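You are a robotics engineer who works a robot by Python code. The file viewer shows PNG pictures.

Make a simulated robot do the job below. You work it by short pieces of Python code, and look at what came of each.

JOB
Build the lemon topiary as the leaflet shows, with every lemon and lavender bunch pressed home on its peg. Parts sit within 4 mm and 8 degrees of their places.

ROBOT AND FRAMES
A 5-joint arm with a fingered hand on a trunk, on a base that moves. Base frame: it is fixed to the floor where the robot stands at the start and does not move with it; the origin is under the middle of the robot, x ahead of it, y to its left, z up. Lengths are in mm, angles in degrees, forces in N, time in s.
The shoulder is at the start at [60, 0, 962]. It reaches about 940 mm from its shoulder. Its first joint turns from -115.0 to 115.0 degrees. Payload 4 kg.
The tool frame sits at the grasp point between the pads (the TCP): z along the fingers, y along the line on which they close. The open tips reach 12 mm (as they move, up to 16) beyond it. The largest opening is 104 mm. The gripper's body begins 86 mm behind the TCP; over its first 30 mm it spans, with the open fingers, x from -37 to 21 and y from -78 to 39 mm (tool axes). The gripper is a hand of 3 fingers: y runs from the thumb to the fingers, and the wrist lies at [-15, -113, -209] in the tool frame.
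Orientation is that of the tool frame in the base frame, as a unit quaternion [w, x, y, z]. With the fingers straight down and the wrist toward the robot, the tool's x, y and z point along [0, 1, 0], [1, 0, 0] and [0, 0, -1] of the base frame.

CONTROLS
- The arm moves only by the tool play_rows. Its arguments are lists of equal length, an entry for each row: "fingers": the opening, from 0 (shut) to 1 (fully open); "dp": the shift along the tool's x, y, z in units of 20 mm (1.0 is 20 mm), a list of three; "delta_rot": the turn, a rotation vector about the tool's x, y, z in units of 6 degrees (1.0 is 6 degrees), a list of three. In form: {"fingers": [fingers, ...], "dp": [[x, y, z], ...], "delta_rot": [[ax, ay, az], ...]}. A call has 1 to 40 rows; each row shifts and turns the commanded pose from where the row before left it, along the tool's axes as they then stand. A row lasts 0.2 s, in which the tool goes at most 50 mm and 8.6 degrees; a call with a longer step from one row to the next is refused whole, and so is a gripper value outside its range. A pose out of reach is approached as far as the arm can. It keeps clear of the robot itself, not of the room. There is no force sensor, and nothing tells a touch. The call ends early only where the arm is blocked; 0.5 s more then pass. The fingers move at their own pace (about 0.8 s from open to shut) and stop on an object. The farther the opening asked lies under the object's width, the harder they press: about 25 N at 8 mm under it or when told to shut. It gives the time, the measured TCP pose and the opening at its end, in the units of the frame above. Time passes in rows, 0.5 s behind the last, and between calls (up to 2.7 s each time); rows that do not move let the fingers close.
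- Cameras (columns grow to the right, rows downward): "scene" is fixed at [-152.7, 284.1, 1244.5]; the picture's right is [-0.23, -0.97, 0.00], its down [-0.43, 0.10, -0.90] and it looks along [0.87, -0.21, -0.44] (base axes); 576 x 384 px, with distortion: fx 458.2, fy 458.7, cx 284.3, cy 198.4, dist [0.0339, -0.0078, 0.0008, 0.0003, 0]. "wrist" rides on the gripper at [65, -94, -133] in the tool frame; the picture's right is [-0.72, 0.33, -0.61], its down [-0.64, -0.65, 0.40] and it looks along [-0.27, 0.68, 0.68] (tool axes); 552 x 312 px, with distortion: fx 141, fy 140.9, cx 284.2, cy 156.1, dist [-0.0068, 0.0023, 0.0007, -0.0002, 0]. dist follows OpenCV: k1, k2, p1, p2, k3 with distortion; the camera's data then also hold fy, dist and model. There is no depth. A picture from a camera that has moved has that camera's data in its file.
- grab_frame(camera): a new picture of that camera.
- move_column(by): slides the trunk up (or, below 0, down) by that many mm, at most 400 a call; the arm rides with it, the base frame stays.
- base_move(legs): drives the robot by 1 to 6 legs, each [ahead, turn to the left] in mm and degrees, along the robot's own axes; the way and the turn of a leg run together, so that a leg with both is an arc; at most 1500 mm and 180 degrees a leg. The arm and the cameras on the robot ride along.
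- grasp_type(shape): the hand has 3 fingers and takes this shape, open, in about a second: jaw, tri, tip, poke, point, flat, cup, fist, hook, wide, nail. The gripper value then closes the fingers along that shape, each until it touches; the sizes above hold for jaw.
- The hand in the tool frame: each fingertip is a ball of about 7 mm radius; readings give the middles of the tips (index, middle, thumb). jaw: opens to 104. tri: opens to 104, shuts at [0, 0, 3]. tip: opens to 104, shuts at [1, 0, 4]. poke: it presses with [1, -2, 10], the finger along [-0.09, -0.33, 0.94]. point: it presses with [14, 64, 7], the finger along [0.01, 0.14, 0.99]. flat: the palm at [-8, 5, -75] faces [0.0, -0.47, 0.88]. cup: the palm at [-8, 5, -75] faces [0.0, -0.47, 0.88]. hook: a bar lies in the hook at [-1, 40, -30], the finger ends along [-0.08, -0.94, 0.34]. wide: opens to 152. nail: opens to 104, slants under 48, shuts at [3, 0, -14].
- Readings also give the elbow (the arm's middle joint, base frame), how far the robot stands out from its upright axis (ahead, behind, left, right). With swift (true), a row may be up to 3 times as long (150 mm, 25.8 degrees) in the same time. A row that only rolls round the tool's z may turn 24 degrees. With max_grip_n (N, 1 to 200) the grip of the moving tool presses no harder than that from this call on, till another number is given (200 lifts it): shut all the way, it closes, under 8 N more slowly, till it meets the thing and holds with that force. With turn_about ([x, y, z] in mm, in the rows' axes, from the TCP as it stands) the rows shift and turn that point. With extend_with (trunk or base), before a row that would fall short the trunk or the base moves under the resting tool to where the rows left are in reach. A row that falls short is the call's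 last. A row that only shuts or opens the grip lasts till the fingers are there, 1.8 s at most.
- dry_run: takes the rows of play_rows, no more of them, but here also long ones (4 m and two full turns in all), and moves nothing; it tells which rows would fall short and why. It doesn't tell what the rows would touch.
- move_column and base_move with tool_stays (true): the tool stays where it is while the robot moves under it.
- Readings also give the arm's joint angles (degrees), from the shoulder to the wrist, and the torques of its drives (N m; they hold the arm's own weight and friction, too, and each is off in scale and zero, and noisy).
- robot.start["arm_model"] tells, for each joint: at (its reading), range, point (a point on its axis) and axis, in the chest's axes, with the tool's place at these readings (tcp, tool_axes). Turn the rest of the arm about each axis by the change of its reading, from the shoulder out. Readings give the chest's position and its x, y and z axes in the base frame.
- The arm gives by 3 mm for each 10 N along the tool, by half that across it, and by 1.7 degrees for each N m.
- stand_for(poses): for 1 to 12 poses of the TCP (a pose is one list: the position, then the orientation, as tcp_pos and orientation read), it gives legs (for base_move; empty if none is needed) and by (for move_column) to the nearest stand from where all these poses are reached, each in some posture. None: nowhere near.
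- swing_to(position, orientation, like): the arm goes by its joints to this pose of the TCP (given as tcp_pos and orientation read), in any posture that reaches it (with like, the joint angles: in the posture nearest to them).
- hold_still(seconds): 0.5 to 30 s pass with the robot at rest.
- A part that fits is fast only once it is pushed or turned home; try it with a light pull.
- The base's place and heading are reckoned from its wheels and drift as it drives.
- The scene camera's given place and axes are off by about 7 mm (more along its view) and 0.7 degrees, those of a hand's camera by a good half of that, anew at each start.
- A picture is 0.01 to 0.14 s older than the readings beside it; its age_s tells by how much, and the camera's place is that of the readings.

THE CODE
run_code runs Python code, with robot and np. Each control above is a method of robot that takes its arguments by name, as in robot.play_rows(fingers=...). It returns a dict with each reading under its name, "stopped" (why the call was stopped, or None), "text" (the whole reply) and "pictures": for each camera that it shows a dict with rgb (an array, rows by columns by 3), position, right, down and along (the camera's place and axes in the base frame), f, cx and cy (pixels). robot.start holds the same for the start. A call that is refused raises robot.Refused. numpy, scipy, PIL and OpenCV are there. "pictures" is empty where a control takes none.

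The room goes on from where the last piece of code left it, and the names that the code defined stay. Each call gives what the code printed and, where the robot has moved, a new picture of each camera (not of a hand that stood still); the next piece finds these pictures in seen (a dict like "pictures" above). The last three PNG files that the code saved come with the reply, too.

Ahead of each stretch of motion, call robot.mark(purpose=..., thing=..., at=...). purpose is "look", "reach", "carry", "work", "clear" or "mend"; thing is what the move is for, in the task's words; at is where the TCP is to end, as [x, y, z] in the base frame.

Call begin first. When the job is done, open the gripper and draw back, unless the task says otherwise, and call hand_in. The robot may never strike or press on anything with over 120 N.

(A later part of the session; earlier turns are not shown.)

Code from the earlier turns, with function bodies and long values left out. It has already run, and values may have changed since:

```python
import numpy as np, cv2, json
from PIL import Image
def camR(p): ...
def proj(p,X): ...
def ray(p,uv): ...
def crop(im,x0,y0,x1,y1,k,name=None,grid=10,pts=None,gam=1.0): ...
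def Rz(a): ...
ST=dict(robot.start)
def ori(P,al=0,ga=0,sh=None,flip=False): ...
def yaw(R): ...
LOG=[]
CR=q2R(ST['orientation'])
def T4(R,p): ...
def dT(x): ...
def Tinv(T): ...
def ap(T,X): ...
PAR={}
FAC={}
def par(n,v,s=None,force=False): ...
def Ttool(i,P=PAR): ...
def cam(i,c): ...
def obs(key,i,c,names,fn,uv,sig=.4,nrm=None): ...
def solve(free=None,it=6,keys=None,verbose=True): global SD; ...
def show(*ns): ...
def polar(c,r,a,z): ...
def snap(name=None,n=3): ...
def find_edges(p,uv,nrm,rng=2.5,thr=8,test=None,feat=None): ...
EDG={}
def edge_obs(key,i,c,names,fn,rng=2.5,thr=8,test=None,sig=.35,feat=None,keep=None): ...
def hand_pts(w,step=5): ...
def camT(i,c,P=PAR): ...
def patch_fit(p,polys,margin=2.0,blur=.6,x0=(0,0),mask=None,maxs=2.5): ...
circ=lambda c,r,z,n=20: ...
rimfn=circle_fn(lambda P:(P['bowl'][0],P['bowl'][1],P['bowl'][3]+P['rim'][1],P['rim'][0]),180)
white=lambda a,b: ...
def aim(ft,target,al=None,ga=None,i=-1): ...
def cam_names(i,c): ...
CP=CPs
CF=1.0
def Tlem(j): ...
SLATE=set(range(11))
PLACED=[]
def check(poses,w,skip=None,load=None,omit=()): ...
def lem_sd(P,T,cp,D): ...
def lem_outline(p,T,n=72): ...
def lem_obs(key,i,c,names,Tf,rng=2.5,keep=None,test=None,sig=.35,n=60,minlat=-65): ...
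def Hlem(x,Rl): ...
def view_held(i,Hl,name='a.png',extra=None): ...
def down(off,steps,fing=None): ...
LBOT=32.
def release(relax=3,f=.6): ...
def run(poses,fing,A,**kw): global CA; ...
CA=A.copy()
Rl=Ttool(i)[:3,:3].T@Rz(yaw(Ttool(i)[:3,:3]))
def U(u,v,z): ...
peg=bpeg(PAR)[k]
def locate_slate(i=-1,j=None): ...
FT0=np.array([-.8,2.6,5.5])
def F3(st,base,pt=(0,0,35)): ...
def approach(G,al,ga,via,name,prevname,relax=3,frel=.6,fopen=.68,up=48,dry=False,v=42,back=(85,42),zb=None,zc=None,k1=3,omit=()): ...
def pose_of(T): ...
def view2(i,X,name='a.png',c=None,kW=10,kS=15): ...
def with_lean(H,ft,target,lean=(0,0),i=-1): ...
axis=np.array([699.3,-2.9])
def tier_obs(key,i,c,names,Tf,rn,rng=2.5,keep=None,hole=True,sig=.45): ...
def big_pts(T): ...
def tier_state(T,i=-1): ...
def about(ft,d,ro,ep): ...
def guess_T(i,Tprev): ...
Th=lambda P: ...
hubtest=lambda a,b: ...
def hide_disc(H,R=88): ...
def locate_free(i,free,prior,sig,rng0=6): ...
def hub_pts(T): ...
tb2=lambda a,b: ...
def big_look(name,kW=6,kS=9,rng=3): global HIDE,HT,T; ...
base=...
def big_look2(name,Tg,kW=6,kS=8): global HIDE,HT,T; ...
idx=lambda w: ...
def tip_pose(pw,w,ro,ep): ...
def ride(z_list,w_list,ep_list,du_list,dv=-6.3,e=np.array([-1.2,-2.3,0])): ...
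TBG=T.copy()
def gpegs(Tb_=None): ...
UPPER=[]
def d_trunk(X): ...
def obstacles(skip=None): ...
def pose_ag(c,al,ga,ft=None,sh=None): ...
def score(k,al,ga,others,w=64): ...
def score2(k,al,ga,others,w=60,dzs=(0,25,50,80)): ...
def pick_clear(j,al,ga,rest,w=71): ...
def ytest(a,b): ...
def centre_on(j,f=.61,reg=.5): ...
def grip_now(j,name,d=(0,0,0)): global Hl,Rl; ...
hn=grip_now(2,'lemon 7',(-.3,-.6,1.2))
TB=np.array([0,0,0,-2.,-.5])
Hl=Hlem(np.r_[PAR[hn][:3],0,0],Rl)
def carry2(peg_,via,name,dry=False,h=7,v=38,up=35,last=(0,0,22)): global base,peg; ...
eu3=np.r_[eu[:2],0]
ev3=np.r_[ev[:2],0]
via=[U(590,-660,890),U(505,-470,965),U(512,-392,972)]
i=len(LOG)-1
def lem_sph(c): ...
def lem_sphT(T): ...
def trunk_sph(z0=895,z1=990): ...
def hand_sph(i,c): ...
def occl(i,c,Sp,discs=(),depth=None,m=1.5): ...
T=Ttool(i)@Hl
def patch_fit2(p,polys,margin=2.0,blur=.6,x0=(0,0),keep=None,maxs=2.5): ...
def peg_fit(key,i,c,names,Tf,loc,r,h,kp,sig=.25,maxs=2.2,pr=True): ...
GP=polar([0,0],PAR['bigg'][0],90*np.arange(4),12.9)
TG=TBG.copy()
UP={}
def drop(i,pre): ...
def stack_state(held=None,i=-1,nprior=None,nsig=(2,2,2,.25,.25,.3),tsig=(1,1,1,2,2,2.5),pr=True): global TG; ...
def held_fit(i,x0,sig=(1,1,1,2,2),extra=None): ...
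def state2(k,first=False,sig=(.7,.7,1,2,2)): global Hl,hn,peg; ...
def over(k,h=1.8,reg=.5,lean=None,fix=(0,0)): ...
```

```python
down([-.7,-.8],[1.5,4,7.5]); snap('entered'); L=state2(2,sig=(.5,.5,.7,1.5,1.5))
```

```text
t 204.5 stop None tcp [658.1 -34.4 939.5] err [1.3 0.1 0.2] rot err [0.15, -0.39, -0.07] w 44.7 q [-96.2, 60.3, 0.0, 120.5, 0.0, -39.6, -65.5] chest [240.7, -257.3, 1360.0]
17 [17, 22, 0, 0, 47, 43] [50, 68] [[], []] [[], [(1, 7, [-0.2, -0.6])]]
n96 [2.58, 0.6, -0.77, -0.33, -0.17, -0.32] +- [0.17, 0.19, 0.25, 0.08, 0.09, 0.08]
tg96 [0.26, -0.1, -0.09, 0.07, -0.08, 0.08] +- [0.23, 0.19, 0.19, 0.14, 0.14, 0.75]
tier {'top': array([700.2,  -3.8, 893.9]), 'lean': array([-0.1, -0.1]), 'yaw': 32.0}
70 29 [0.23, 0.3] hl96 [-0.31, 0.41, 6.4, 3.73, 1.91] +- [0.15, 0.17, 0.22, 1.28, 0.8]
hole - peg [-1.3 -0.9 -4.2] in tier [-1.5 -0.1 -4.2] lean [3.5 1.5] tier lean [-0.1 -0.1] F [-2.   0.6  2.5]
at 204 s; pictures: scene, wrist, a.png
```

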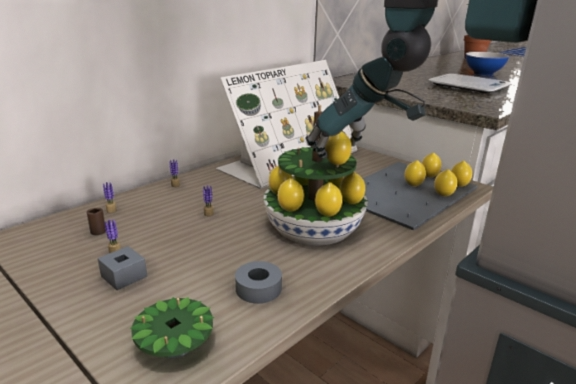

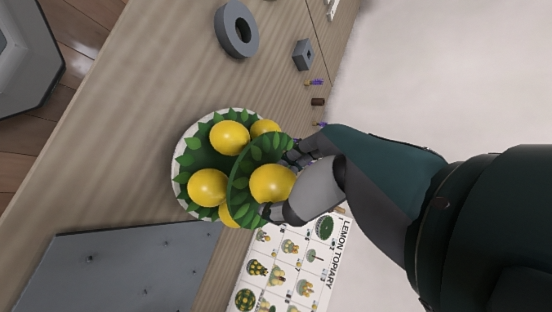

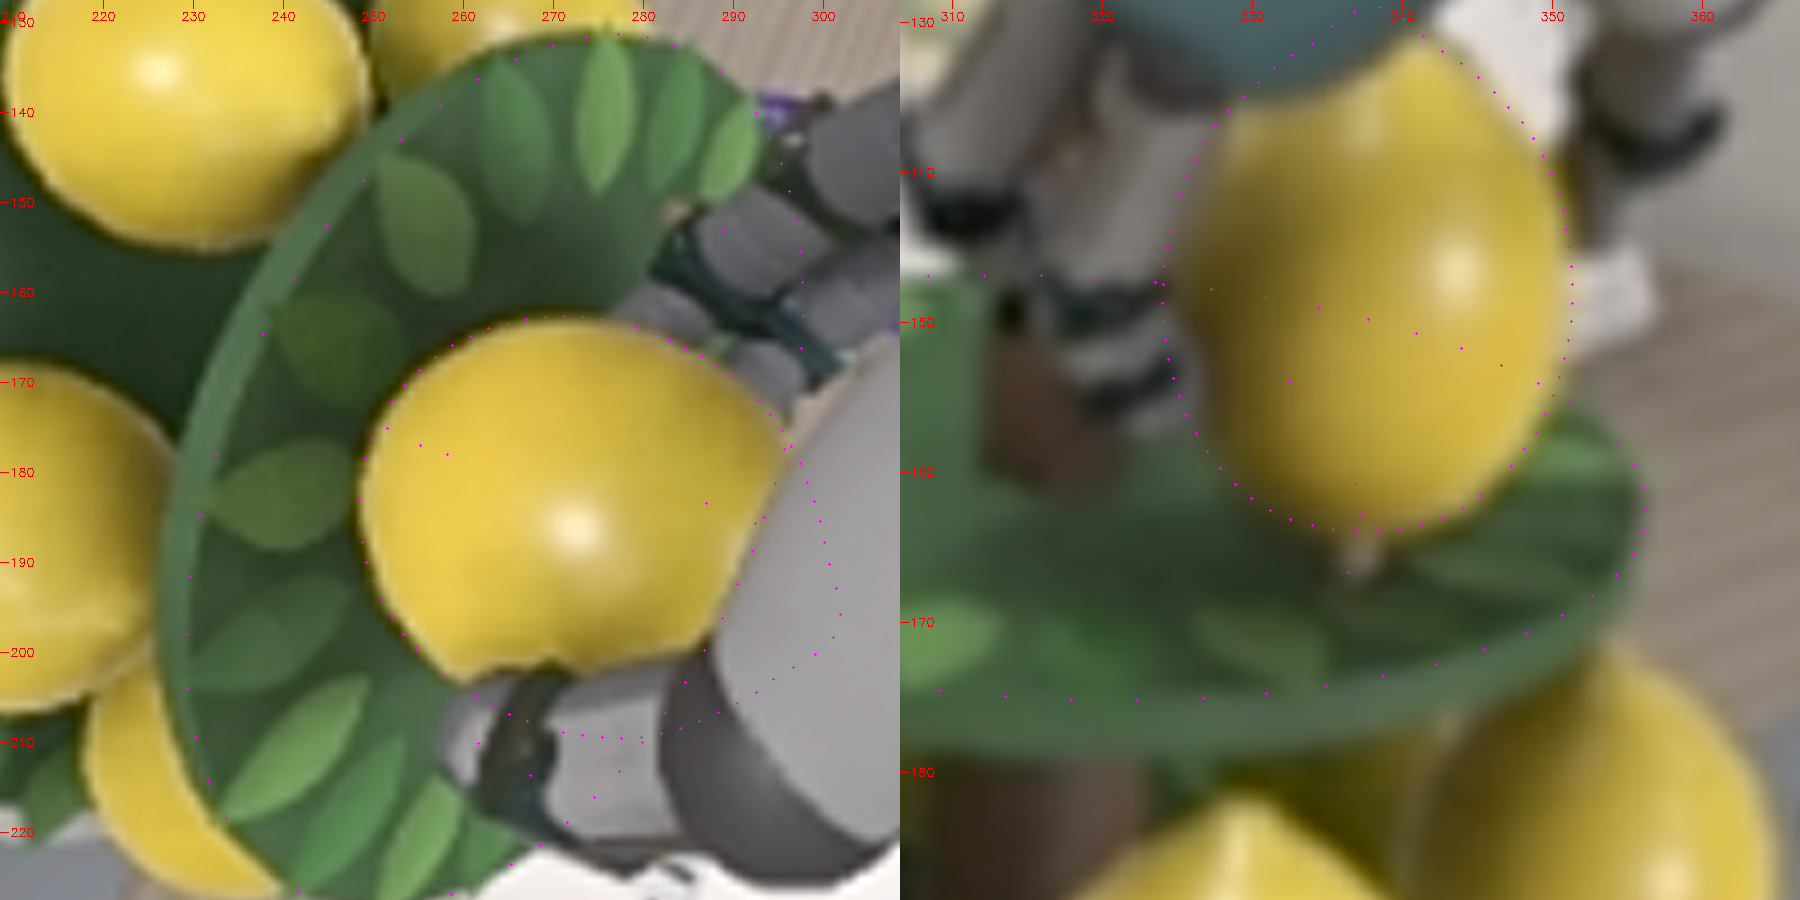

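```python
def press2(k,L,past=6.2,tilt=2,off=(0,0),H=12.8):
    global e0
    D=H+L[2]+tilt+past; e0=(np.array(ST['tcp_pos'])-CP)[2]
    robot.mark(purpose='work',thing=THING,at=(CP-[0,0,H+L[2]]).tolist())
    r=down(off,[D*.25,D*.5,D*.7,D*.87,D]); snap('pressed'); L=state2(k,sig=(1,1,1.5,2,2)); print('give',round((np.array(r['tcp_pos'])-CP)[2]-e0,1)); return L
THING='lemon'
L=press2(2,L,off=(.5,.3))
```

```text
t 205.9 stop None tcp [656.6 -34.4 927. ] err [-0.7 -0.2  4.5] rot err [0.37, -0.49, 0.02] w 45.7 q [-96.2, 62.8, 0.0, 119.0, 0.0, -40.9, -65.4] chest [239.1, -258.0, 1359.8]
19 [16, 21, 0, 0, 44, 42] [50, 64] [[], []] [[], [(1, 7, [0.2, -0.4])]]
n97 [2.59, 0.02, 0.07, -0.35, -0.16, -0.29] +- [0.16, 0.17, 0.23, 0.08, 0.09, 0.08]
tg97 [-1.16, 0.34, 0.24, -0.25, -1.93, 1.57] +- [0.23, 0.19, 0.2, 0.15, 0.14, 0.7]
tier {'top': array([699. ,  -4.1, 894.1]), 'lean': array([-1.8, -1. ]), 'yaw': 33.6}
66 27 [0.19, 0.39] hl97 [-2.14, -1.95, 4.1, 3.84, 0.37] +- [0.18, 0.21, 0.27, 1.66, 0.96]
hole - peg [ -1.6  -0.4 -13. ] in tier [ -2.    0.6 -12.9] lean [ 3.4 -0.2] tier lean [-1.8 -1. ] F [-2.   0.1 10.8]
give 4.3
at 206 s; pictures: scene, wrist, a.png
```

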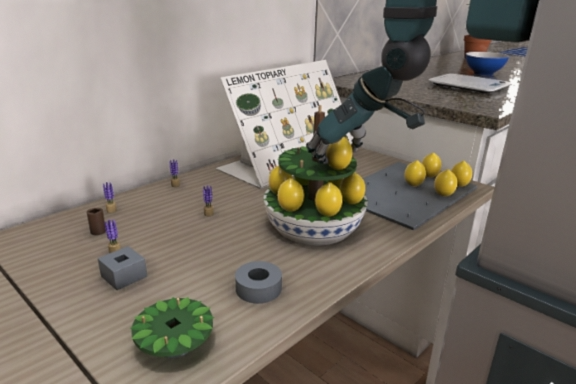

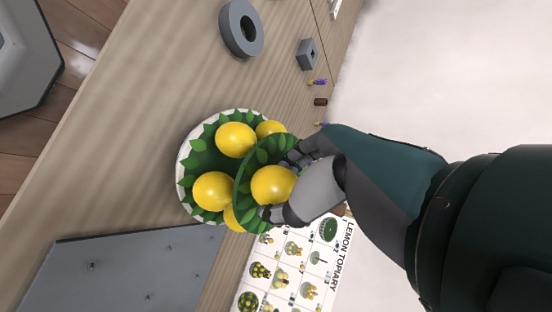

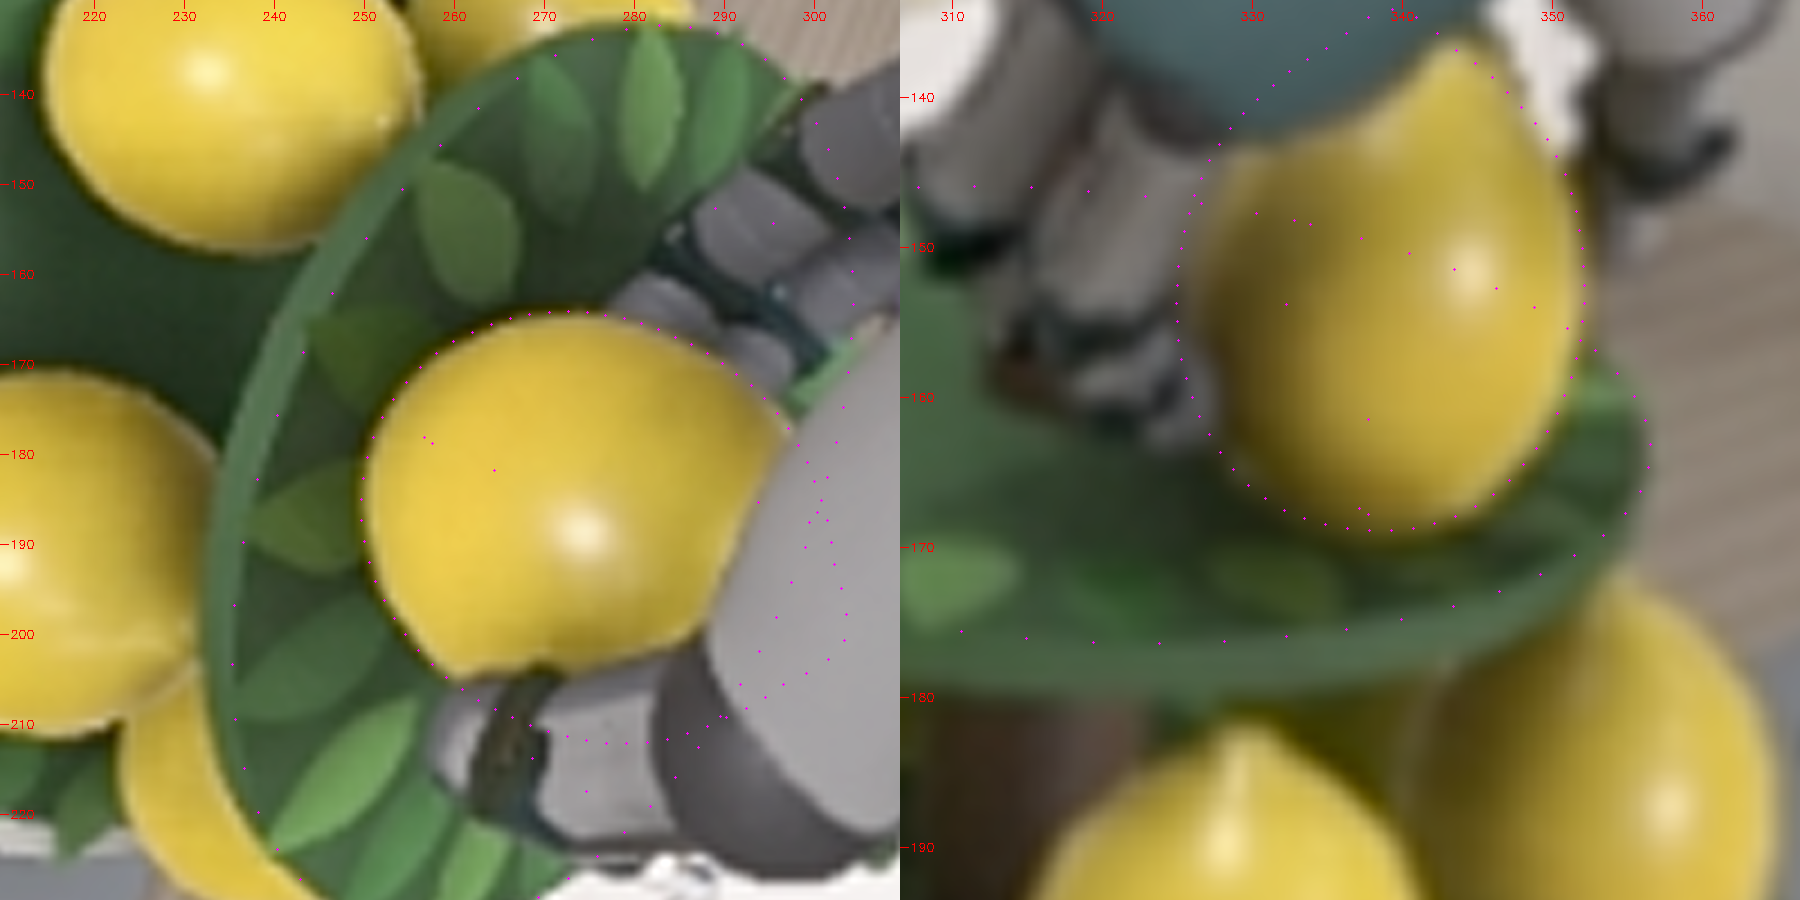

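```python
def pull2(k,u):
    r=down([0,0],[-u*.4,-u*.75,-u]); snap('pulled'); L=state2(k,sig=(1.5,1.5,1.5,2,2)); print('give',round((np.array(r['tcp_pos'])-CP)[2]-e0,1)); return L
L=pull2(2,12)
```

```text
t 207.0 stop None tcp [659.1 -32.9 933.1] err [ 1.8  1.3 -1.4] rot err [0.06, -0.25, -0.06] w 44.9 q [-96.2, 61.3, 0.0, 119.7, 0.0, -39.8, -65.4] chest [241.3, -256.8, 1359.8]
20 [18, 21, 0, 0, 46, 44] [52, 66] [[], []] [[], [(1, 7, [0.1, -0.2])]]
n98 [2.59, -0.11, -0.79, -0.38, -0.16, -0.32] +- [0.16, 0.18, 0.23, 0.08, 0.09, 0.08]
tg98 [0.75, 0.98, 0.65, 0.64, 3.51, -1.13] +- [0.22, 0.19, 0.2, 0.14, 0.13, 0.7]
tier {'top': array([699.1,  -2.9, 894.8]), 'lean': array([1.5, 0.4]), 'yaw': 32.4}
70 29 [0.25, 0.32] hl98 [0.68, 0.48, 5.29, 5.56, -0.78] +- [0.18, 0.19, 0.24, 1.64, 0.9]
hole - peg [ -2.3   0.6 -12.9] in tier [ -1.2   1.7 -13. ] lean [ 5.3 -1.2] tier lean [1.5 0.4] F [-1.2 -0.1  0.5]
give -1.6
at 207 s; pictures: scene, wrist, a.png
```

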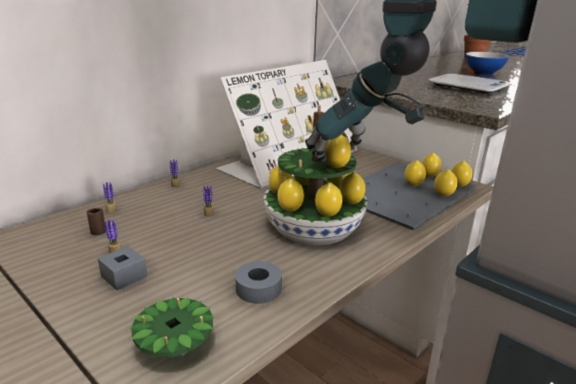

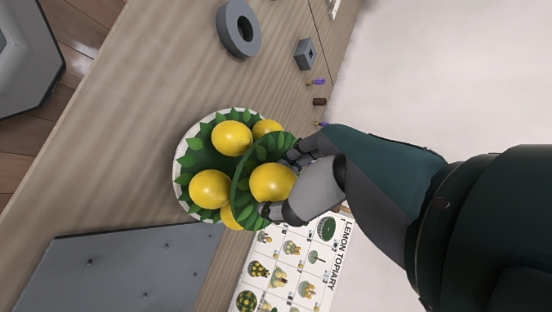

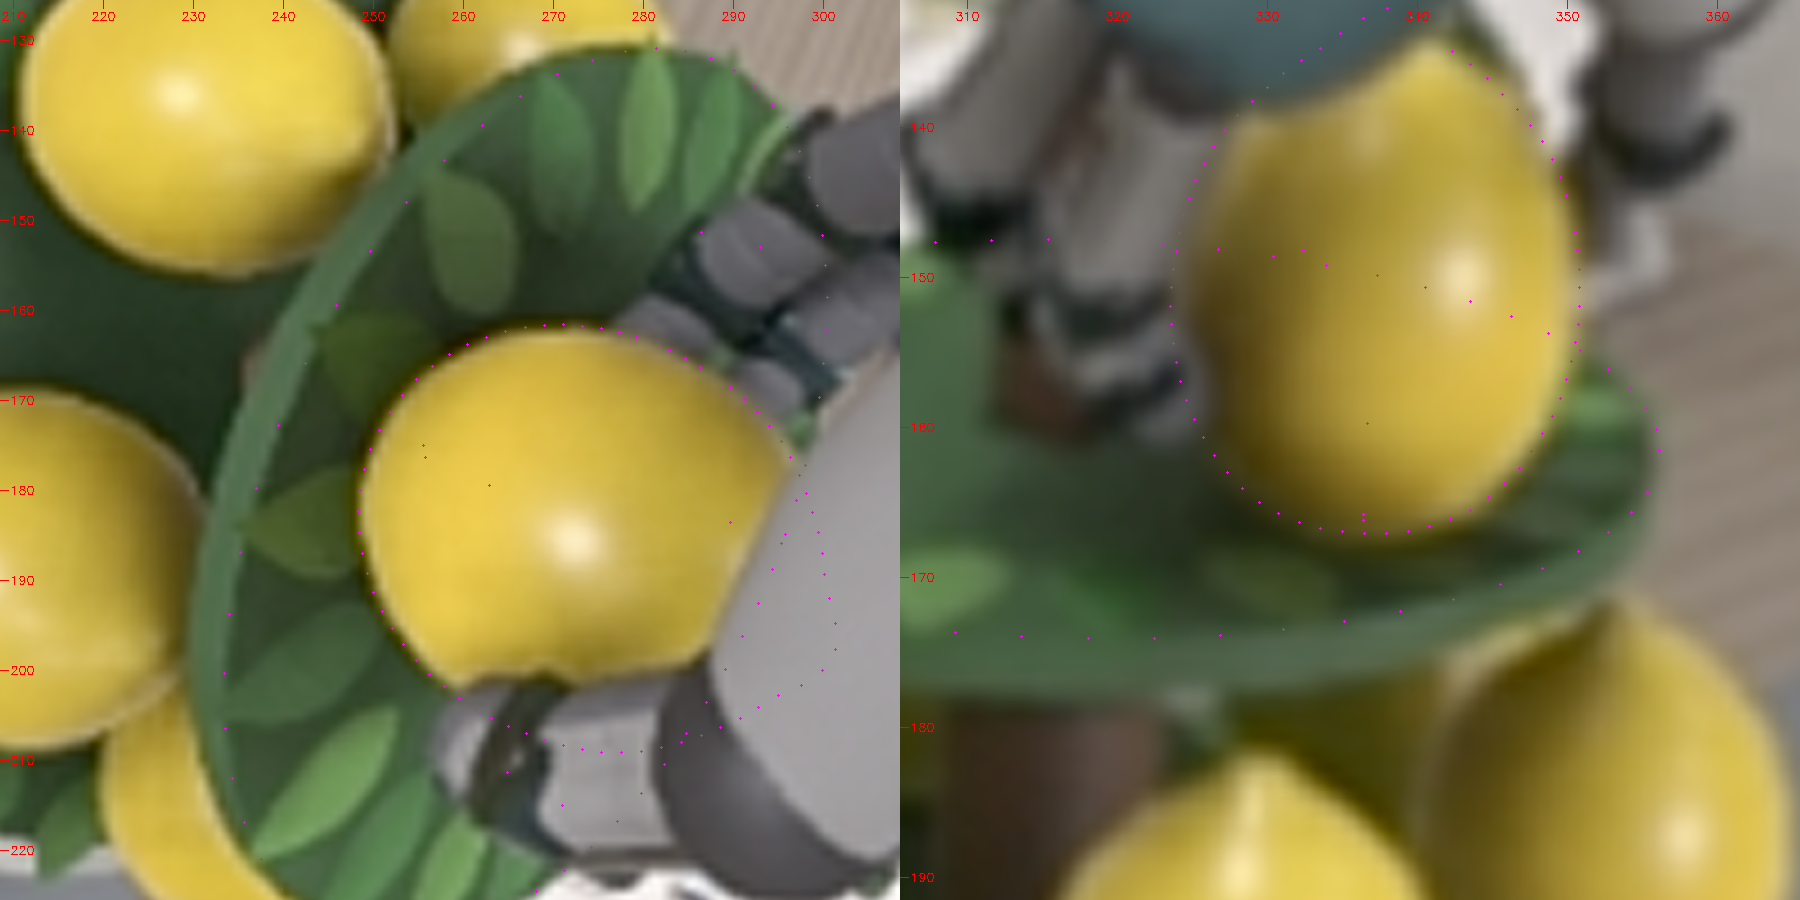

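```python
UP[2]=GP[2]+[0,0,LBOT-12.8]; UPPER.append(ap(TBG,UP[2])); print(UPPER)
al,ga=-12,26; NB=np.array([2,1.5,-.3])
G,Rg=pose_ag(np.r_[PAR['L5'],PAR['lz'][0]],al,ga,ft=FT0+NB); print(G)
via=[(U(490,-400,985),-33,17),(U(505,-560,950),-22,22)]
zc=-eu3*.55+ev3*.1+[0,0,1]
approach(G,al,ga,via,'lemon','lemon',relax=3.5,up=45,dry=True,zb=[0,0,1]-.3*Rg[:,2],zc=zc)
p1,f1,P=release(3.5,.6)
for z in (zc,-(CR[:,2]+[0,0,-1]),-CR[:,2],[0,0,1]):
    z=np.array(z)/np.linalg.norm(z); print(z,check([(P+z*d,ori(P+z*d,*CA)) for d in np.arange(0,50,5)],62))
```

```text
[array([655.4, -32.2, 926.4])]
[ 844.9 -327.5  784.5]
14 leave {'trunk': 24, 'placed': 52, 'big': 30, 'upper': 2} go {'trunk': 57, 'table': 16, 'slate': 3, 'big': 57, 'upper': 28}
every row is in reach
fingertips at the last pose, as now bent (base frame): [[862.0, -305.0, 764.0], [873.0, -318.0, 768.0], [824.0, -343.0, 793.0]]
[-0.5 -0.2  0.9] {'trunk': 14, 'placed': 41, 'sl1': 56, 'big': 12, 'upper': 2}
[-0.3  0.1  0.9] {'trunk': 14, 'placed': 41, 'sl1': 56, 'big': 12, 'upper': 3}
[-0.6  0.2  0.8] {'trunk': 14, 'placed': 41, 'sl1': 56, 'big': 12, 'upper': 3}
[0. 0. 1.] {'trunk': 14, 'placed': 41, 'sl1': 56, 'big': 12, 'upper': 3}
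at 207 s; pictures: scene, wrist
```

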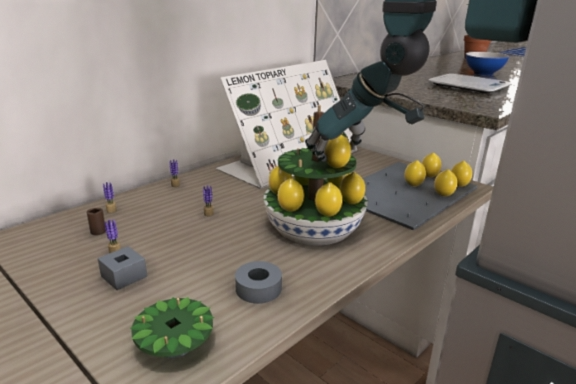

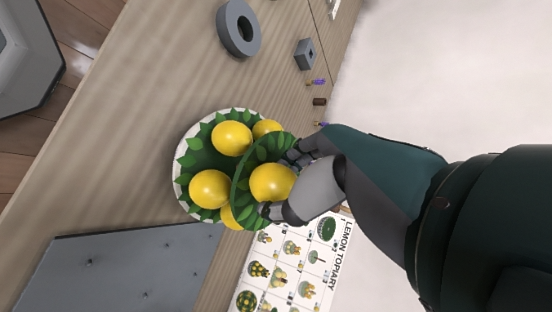

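```python
approach(G,al,ga,via,'lemon','lemon',relax=3.5,frel=.63,fopen=.7,up=48,dry=True,zb=-Rg[:,2],back=(80,38))
r=approach(G,al,ga,via,'lemon','lemon',relax=3.5,frel=.63,fopen=.7,up=48,zb=-Rg[:,2],back=(80,38))
def at_slate(j):
    i=len(LOG)-1; par('n%d'%i,np.r_[NB,0,0,0],[2,2,2,.2,.2,.3],force=True); locate_slate(j=j); x=ap(Tinv(Ttool(i)),np.r_[PAR['L%d'%j],PAR['lz'][0]]); print('lemon in tool',x)
    pts=np.vstack([lem_outline(cam(i,'W'),Tlem(k)(PAR),70)[0] for k in SLATE]); crop(LOG[i]['W'],150,90,380,300,5,'a.png',pts=pts,gam=.7); return x
x=at_slate(5)
```

```text
15 leave {'trunk': 22, 'placed': 55, 'big': 30, 'upper': 9} go {'trunk': 54, 'table': 16, 'slate': 5, 'big': 58, 'upper': 18}
every row is in reach
fingertips at the last pose, as now bent (base frame): [[861.0, -305.0, 764.0], [873.0, -318.0, 768.0], [823.0, -343.0, 793.0]]
15 leave {'trunk': 22, 'placed': 55, 'big': 30, 'upper': 9} go {'trunk': 54, 'table': 16, 'slate': 5, 'big': 58, 'upper': 18}
t 211.8 stop None tcp [ 845.4 -326.2  781.3] err [ 0.5  1.3 -3.2] rot err [0.14, 0.05, -0.28] w 74.5 q [-57.2, 92.4, 0.0, 57.9, 0.0, 14.7, -45.9] chest [241.1, -256.8, 1359.9]
[69, 28, 60, 45] (0, 0) n99 [0.46, 1.86, -1.2, -0.32, 0.01, -0.47] +- [0.07, 0.1, 0.16, 0.13, 0.1, 0.06]
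lemon in tool [ 0.1 -0.1  4.8]
at 212 s; pictures: scene, wrist, a.png
```

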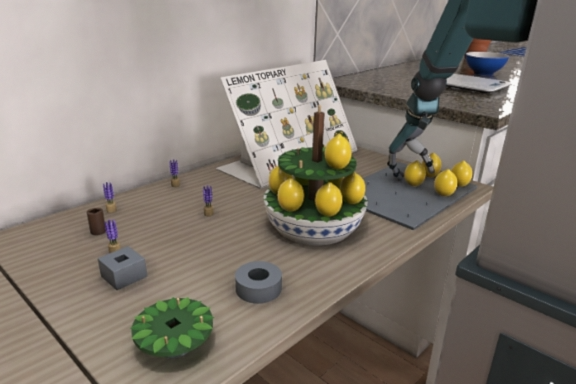

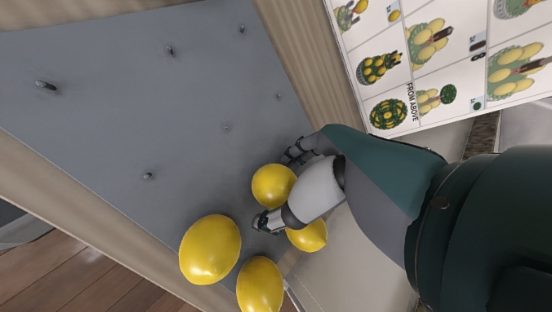

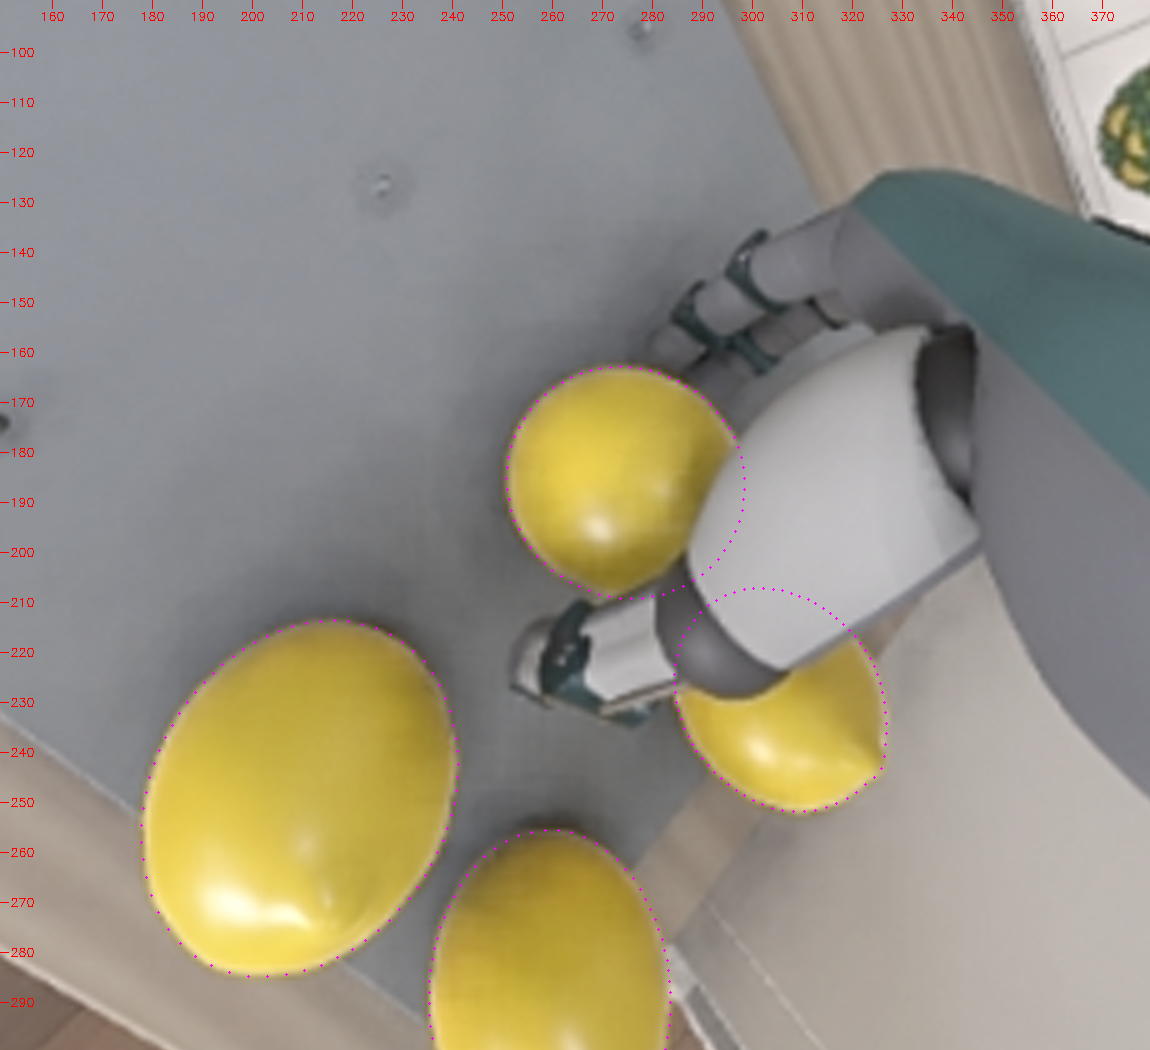

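```python
def grip_now(j,name,d=(0,0,0),fs=(.63,.56,.5,.4)):
    global Rl,Hl
    c=np.r_[PAR['L%d'%j],PAR['lz'][0]]; P=CP+CR@np.array(d,float)
    r=run([(P,ori(P,*CA))]*len(fs),list(fs),CA); print(r['fingertips'])
    snap(name+' gripped'); i=len(LOG)-1; par('n%d'%i,PAR['n%d'%(i-1)],[.7,.7,.7,.1,.1,.1],force=True); SLATE.discard(j); locate_slate(); x0=ap(Tinv(Ttool(i)),c); print('before, in tool',x0)
    Rl=Ttool(i)[:3,:3].T@Rz(yaw(Ttool(i)[:3,:3]))
    Hl=held_fit(i,np.r_[x0,0,0],sig=(2,2,1,4,4),extra=np.vstack([lem_sph(np.r_[PAR['L%d'%k],PAR['lz'][0]]) for k in SLATE]) if SLATE else None); view_held(i,Hl); T=Ttool(i)@Hl; print('bottom moved',ap(T,[0,0,-LBOT])-(c-[0,0,LBOT])); return 'hl%d'%i
TB=np.zeros(5)
hn=grip_now(5,'lemon 8',(.9,-1.7,.2))
```

```text
t 213.5 stop None tcp [ 844.1 -325.9  781.7] err [ 1.   2.1 -3.2] rot err [0.05, -0.12, -0.08] w 47.1 q [-57.2, 92.1, 0.0, 58.5, 0.0, 14.3, -45.9] chest [241.1, -256.9, 1359.9]
[[6.3, 31.2, 4.1], [-11.4, 29.2, 3.5], [-1.0, -29.5, 2.3]]
[34, 60, 46] (0, 0) n100 [1.3, 1.94, -1.6, -0.31, 0.06, -0.45] +- [0.12, 0.09, 0.21, 0.09, 0.08, 0.06]
before, in tool [-1.   0.7  5.3]
70 48 [0.13, 0.31] hl100 [-0.48, 0.43, 5.0, -3.65, 1.93] +- [0.18, 0.24, 0.31, 1.67, 1.04]
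bottom moved [ 0.  -1.9  0.4]
at 213 s; pictures: scene, wrist, a.png
```

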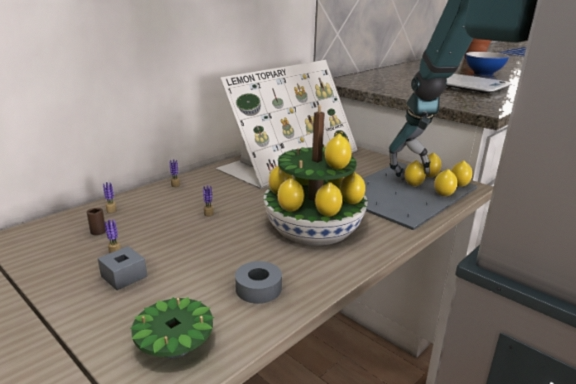

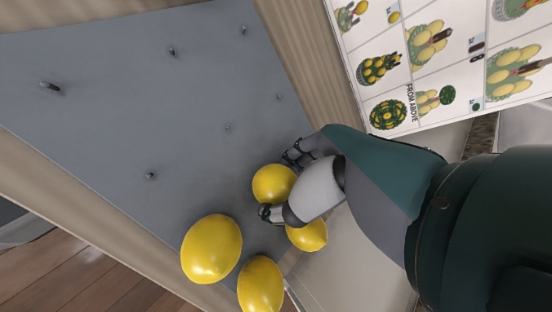

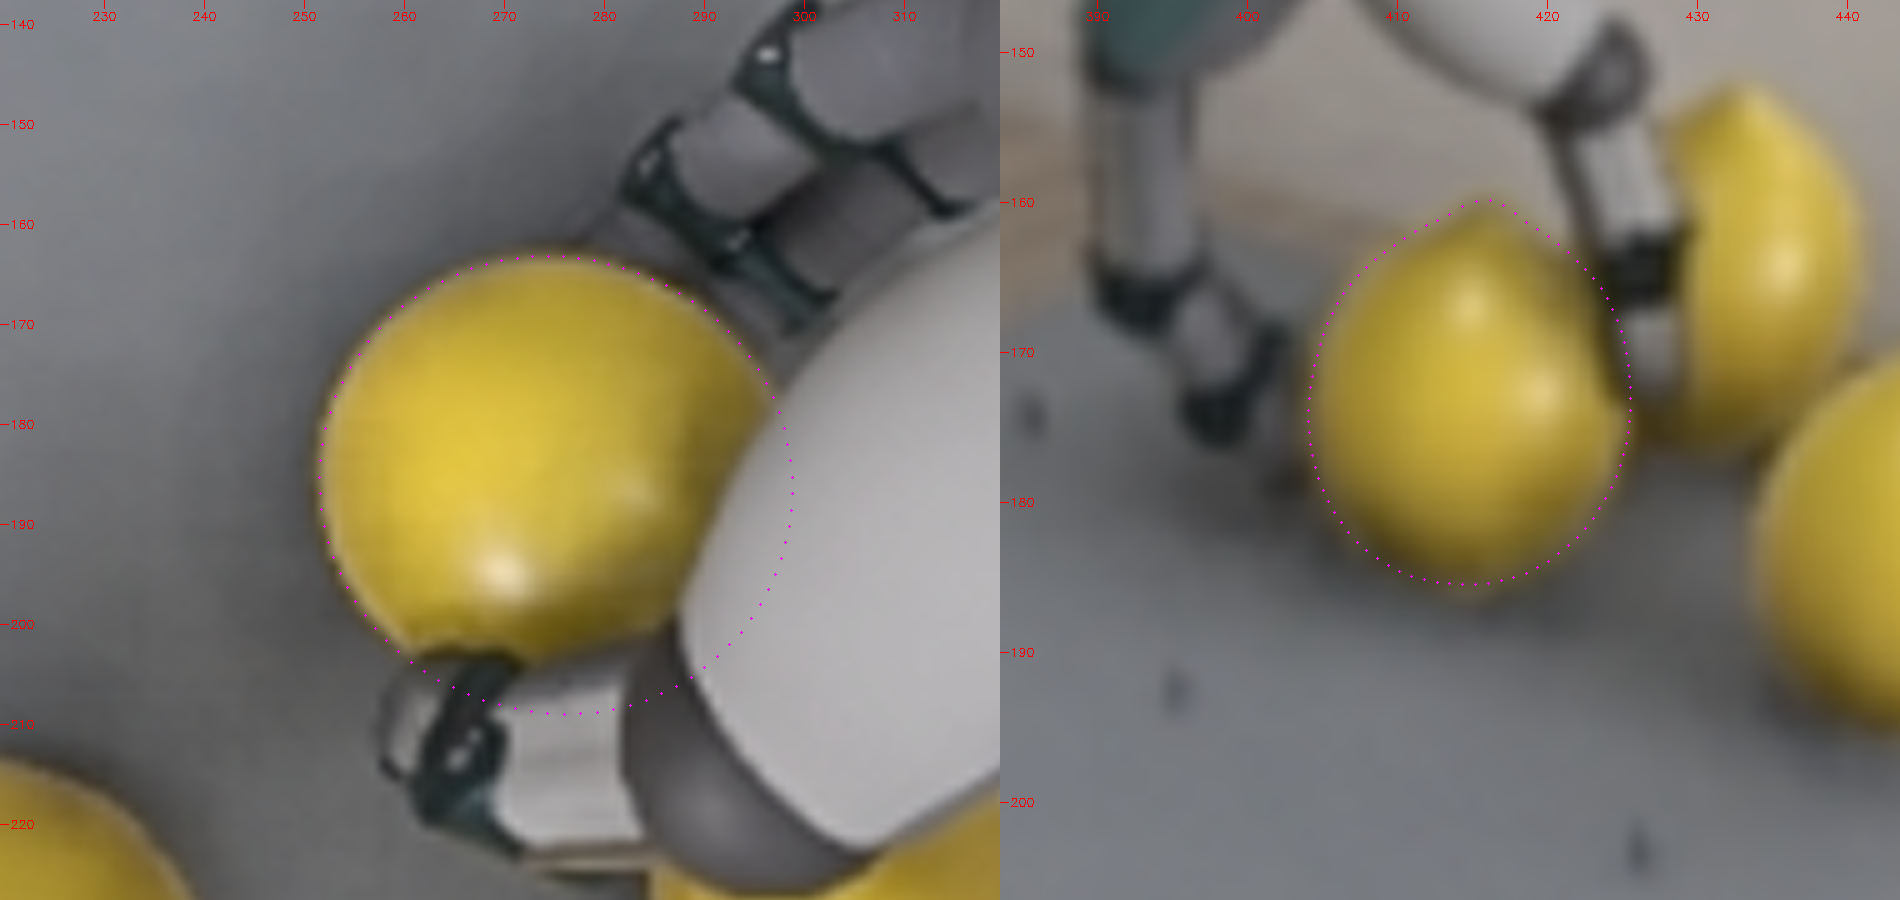

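```python
TB=np.array([0,0,0,-2.,1.]); PAR[hn][3:]=0; Hl=Hlem(PAR[hn],Rl); TG=TBG@dT(np.array([0,0,-1.,0,-1,0]))
via=[U(575,-660,885),U(640,-500,968),U(654,-410,976)]
carry2(ap(TG,GP[0]),via,'lemon',dry=True,last=4*eu3+[0,0,16],h=8)
```

```text
(array([745.2,  21.5, 953.1]), np.float64(-11.707037319715067), np.float64(25.698626361167356))
14 {'trunk': 14, '*trunk': 17, 'table': 40, '*table': 27, 'slate': 29, '*slate': 30, 'placed': 52, '*placed': 49, 'big': 33, '*big': 20, 'upper': 58, '*upper': 53}
1 [ 545. -713.] 839.0 {'table': 40, '*table': 27, 'slate': 29, '*slate': 30}
2 [ 559. -689.] 863.0 {'slate': 52, '*slate': 45}
3 [ 574. -662.] 884.0 {}
4 [ 588. -634.] 904.0 {}
5 [ 601. -605.] 924.0 {}
6 [ 613. -575.] 941.0 {}
7 [ 625. -543.] 956.0 {}
8 [ 637. -510.] 966.0 {}
9 [ 647. -474.] 972.0 {'big': 58, '*big': 47}
10 [ 653. -438.] 975.0 {'*trunk': 53, 'big': 55, '*big': 42}
11 [ 654. -401.] 976.0 {'trunk': 38, '*trunk': 31, '*placed': 59, 'big': 55, '*big': 42}
12 [ 646. -370.] 964.0 {'trunk': 15, '*trunk': 19, '*placed': 57, 'big': 44, '*big': 30, '*upper': 58}
13 [ 644. -371.] 953.0 {'trunk': 14, '*trunk': 17, 'placed': 52, '*placed': 49, 'big': 33, '*big': 20, 'upper': 58, '*upper': 53}
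every row is in reach
fingertips at the last pose, as now bent (base frame): [[748.0, 50.0, 935.0], [764.0, 45.0, 940.0], [739.0, -5.0, 964.0]]
at 213 s; pictures: scene, wrist
```

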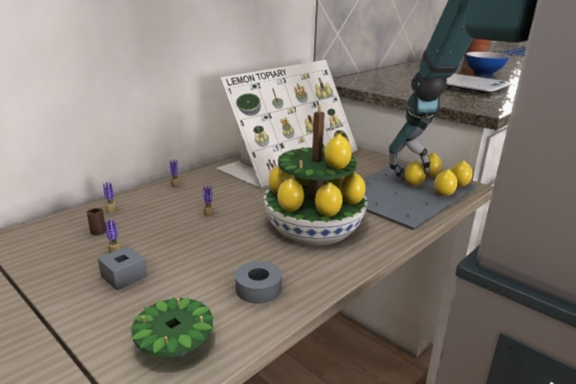

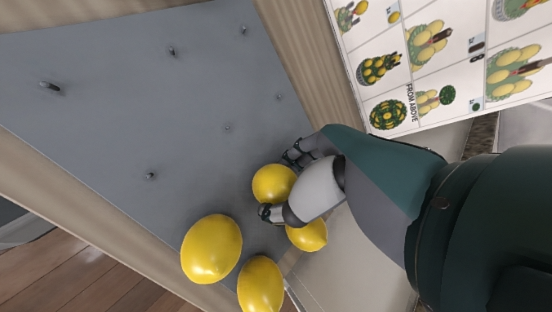

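```python
carry2(ap(TG,GP[0]),via,'lemon',last=4*eu3+[0,0,16],h=8); L=state2(0,True,sig=(1,1.5,1,3,3))
```

```text
(array([745.2,  21.5, 953.1]), np.float64(-11.707037319715067), np.float64(25.698626361167356))
14 {'trunk': 14, '*trunk': 17, 'table': 40, '*table': 27, 'slate': 29, '*slate': 30, 'placed': 52, '*placed': 49, 'big': 33, '*big': 20, 'upper': 58, '*upper': 53}
t 216.7 stop None tcp [744.  23. 952.] err [-1.2  1.5 -1.1] rot err [0.16, -0.21, -0.02] w 45.0 q [-94.0, 65.4, 0.0, 81.8, 0.0, 17.5, -44.5] chest [241.5, -256.9, 1359.9]
[[6.3, 31.2, 4.1], [-10.5, 28.9, 3.7], [0.1, -29.8, 2.8]]
35 [0, 20, 0, 0, 17, 0] [45, 64] [[55], [45]] [[(1, 7, [-0.2, -0.3]), (3, 7, [-0.4, 0.4])], [(1, 7, [0.0, -0.1])]]
n101 [1.06, -0.1, -0.21, -0.17, 0.05, -0.23] +- [0.34, 0.31, 0.33, 0.1, 0.14, 0.16]
tg101 [-0.78, 1.72, -0.37, -0.03, 1.75, 0.92] +- [0.2, 0.2, 0.2, 0.15, 0.12, 0.23]
tier {'top': array([698.2,  -3.2, 893.7]), 'lean': array([-0. , -0.1]), 'yaw': 33.0}
59 31 [0.17, 0.59] hl101 [0.05, -0.85, 3.51, -0.43, -2.52] +- [0.21, 0.24, 0.29, 2.13, 1.18]
hole - peg [-0.8  0.9 11.2] in tier [-0.2  1.2 11.2] lean [-1.  -2.6] tier lean [-0.  -0.1] F [0. 0. 0.]
at 217 s; pictures: scene, wrist, a.png
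```

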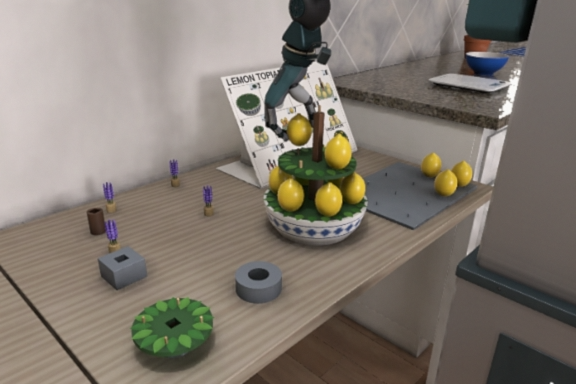

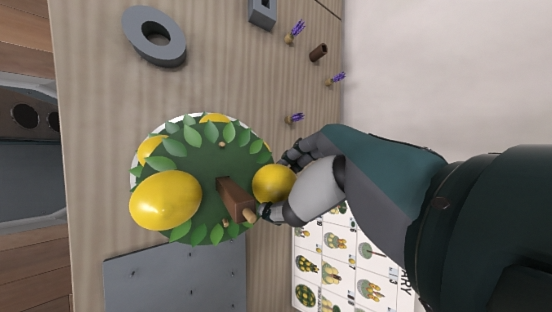

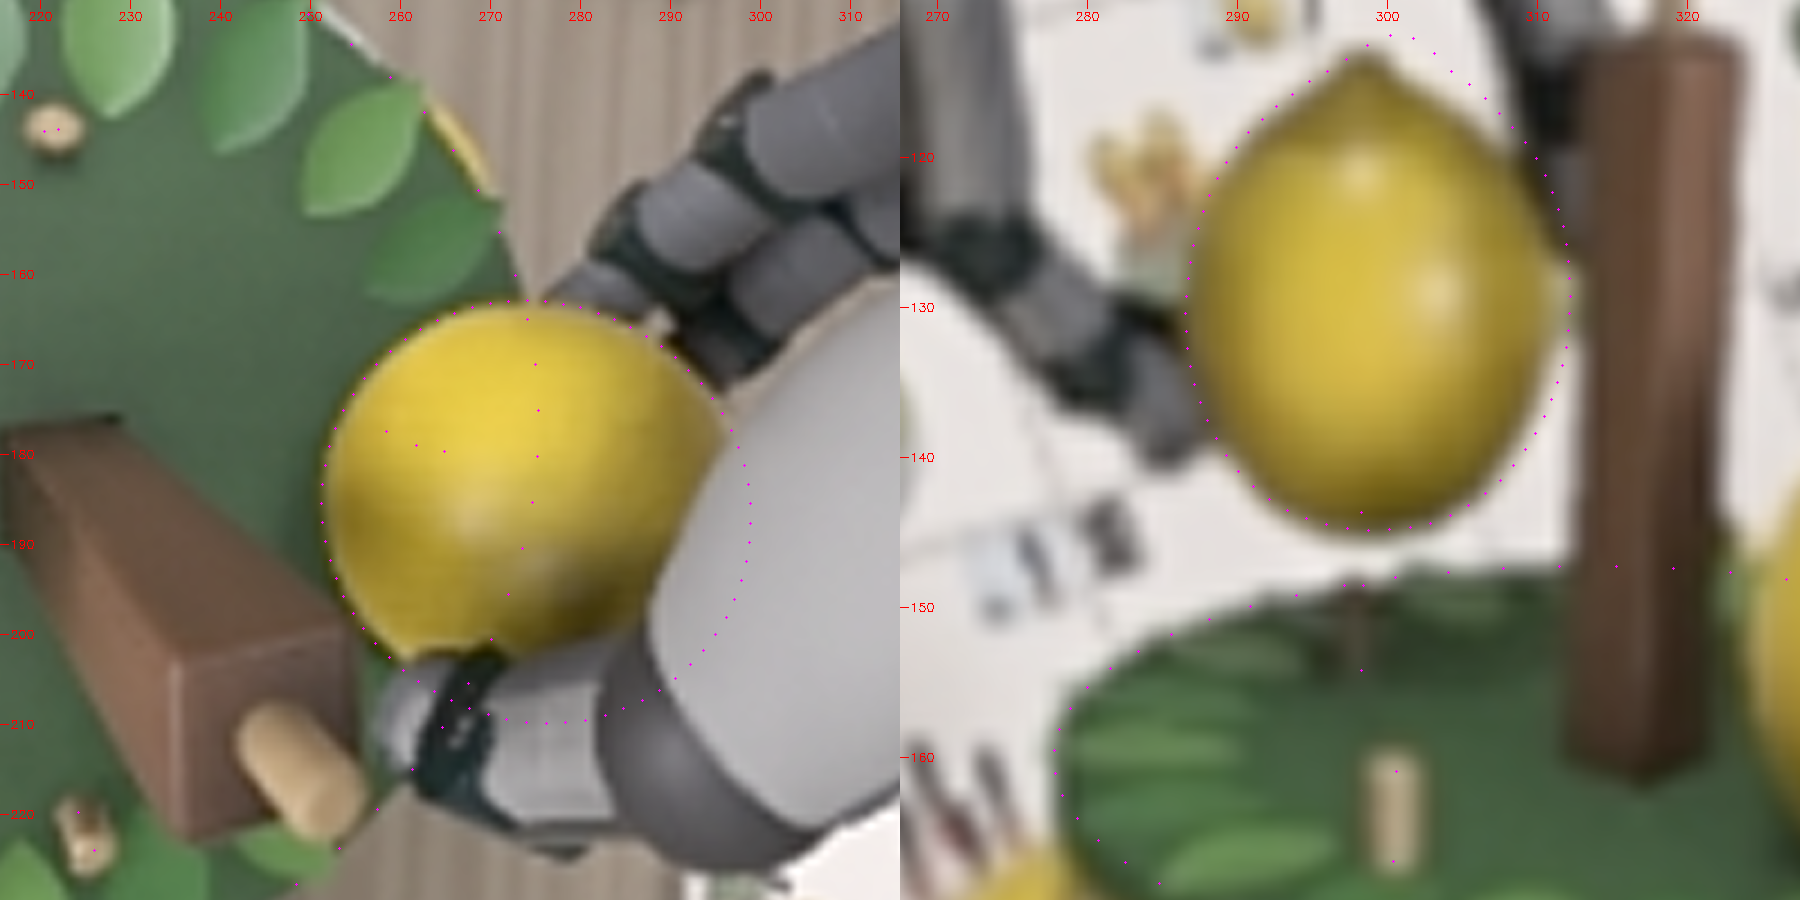

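```python
par('ebS2',[0.],[.3]); par('ebW2',[0.],[.3]); print(PAR['ebS'],PAR['ebW'])
def lem_obs2(key,i,c,names,Tf,rng=2.5,keep=None,sig=.35,n=60,minlat=-91):
    i=i%len(LOG); p=cam(i,c); T=Tf(PAR); FAC.pop((key,i,c),None); EDG.pop((key,i,c),None)
    uv,nr,lat=lem_outline(p,T,n); e,ok=find_edges(LOG[i][c],uv,nr,rng,10,ytest,None); ok&=lat>minlat
    if keep is not None: ok&=keep(uv,None)
    if ok.sum()<3: return 0
    e=e[ok]; Dc=ray(p,e)@camR(p).T; sc=np.linalg.norm(ray(p,e+nr[ok])-ray(p,e),axis=1); bn='eb'+c+'2'
    def f(P):
        Tc=camT(i,c,P); s,_,t0=lem_sd(P,Tf(P),Tc[:3,3],Dc@Tc[:3,:3].T); return (s/(t0*sc)-P[bn][0])/sig
    FAC[(key,i,c)]=(list(dict.fromkeys(cam_names(i,c)+names+['lp',bn])),f,sig); EDG[(key,i,c)]=e; return len(e)
def held_fit(i,x0,sig=(1,1,1,2,2),extra=None):
    i=i%len(LOG); n='hl%d'%i; par(n,x0,sig,force=True); par('so',[0,0,0],[.7,.7,.7],force=True); par('ebS2',[0.],[.3],force=True)
    TfW=lambda P:Ttool(i,P)@Hlem(P[n]+TB,Rl); TfS=lambda P:T4(np.eye(3),P['so'])@Ttool(i,P)@Hlem(P[n],Rl); c0=Ttool(i)[:3,3]
    oth=[trunk_sph()]+[lem_sph(ap(TG,q)) for q in UP.values()]+([] if extra is None else [extra]); K={}
    for c in 'WS': K[c]=occl(i,c,np.vstack([hand_sph(i,c)]+oth),depth=np.linalg.norm(c0-cam(i,c)['position'])+(5 if c=='W' else 20),m=1)
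    for it in range(4):
        a=lem_obs('held',i,'W',[n],TfW,rng=3 if it==0 else 1.8,keep=K['W'],n=120)
        b=lem_obs2('held',i,'S',[n,'so'],TfS,rng=2 if it==0 else 1.5,keep=K['S'],n=70,sig=.35)
        solve([n,'so','ebS2'],verbose=False)
    print(a,b,[round(float(np.sqrt((v[1](PAR)**2).mean())*v[2]),2) for k,v in FAC.items() if k[:2]==('held',i)],PAR['so'],PAR['ebS2'],end=' '); show(n); drop(i,'held')
    return Hlem(PAR[n],Rl)
Hl=held_fit(100,np.r_[-1,.7,5.3,0,0],(2,2,1,4,4)); hn='hl100'
L=state2(0,True,sig=(1,1.5,1,3,3))
```

```text
[-0.4] [-0.3]
70 48 [0.11, 0.25] [ 0.1  0.1 -0. ] [-0.1] hl100 [-0.79, 0.93, 5.6, 0.55, 2.11] +- [0.21, 0.34, 0.45, 1.62, 1.0]
35 [0, 19, 0, 0, 17, 0] [45, 64] [[55], [45]] [[(1, 7, [-0.2, -0.4]), (3, 7, [-0.4, 0.3])], [(1, 7, [0.1, -0.1])]]
n101 [1.19, -0.09, -0.27, -0.17, 0.0, -0.22] +- [0.34, 0.31, 0.34, 0.1, 0.14, 0.16]
tg101 [-0.06, 0.1, 0.03, -0.01, 0.01, 0.01] +- [0.2, 0.2, 0.2, 0.15, 0.12, 0.23]
tier {'top': array([698.1,  -3.1, 893.7]), 'lean': array([-0. , -0.1]), 'yaw': 33.0}
61 40 [0.18, 0.19] [0.4 0.8 0.5] [-0.3] hl101 [-0.6, 1.0, 5.82, 0.64, 2.53] +- [0.21, 0.35, 0.44, 1.77, 0.75]
hole - peg [-0.9 -1.3  8.5] in tier [-1.4 -0.6  8.5] lean [1.3 2. ] tier lean [-0.  -0.1] F [0. 0. 0.]
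at 217 s; pictures: a.png
```

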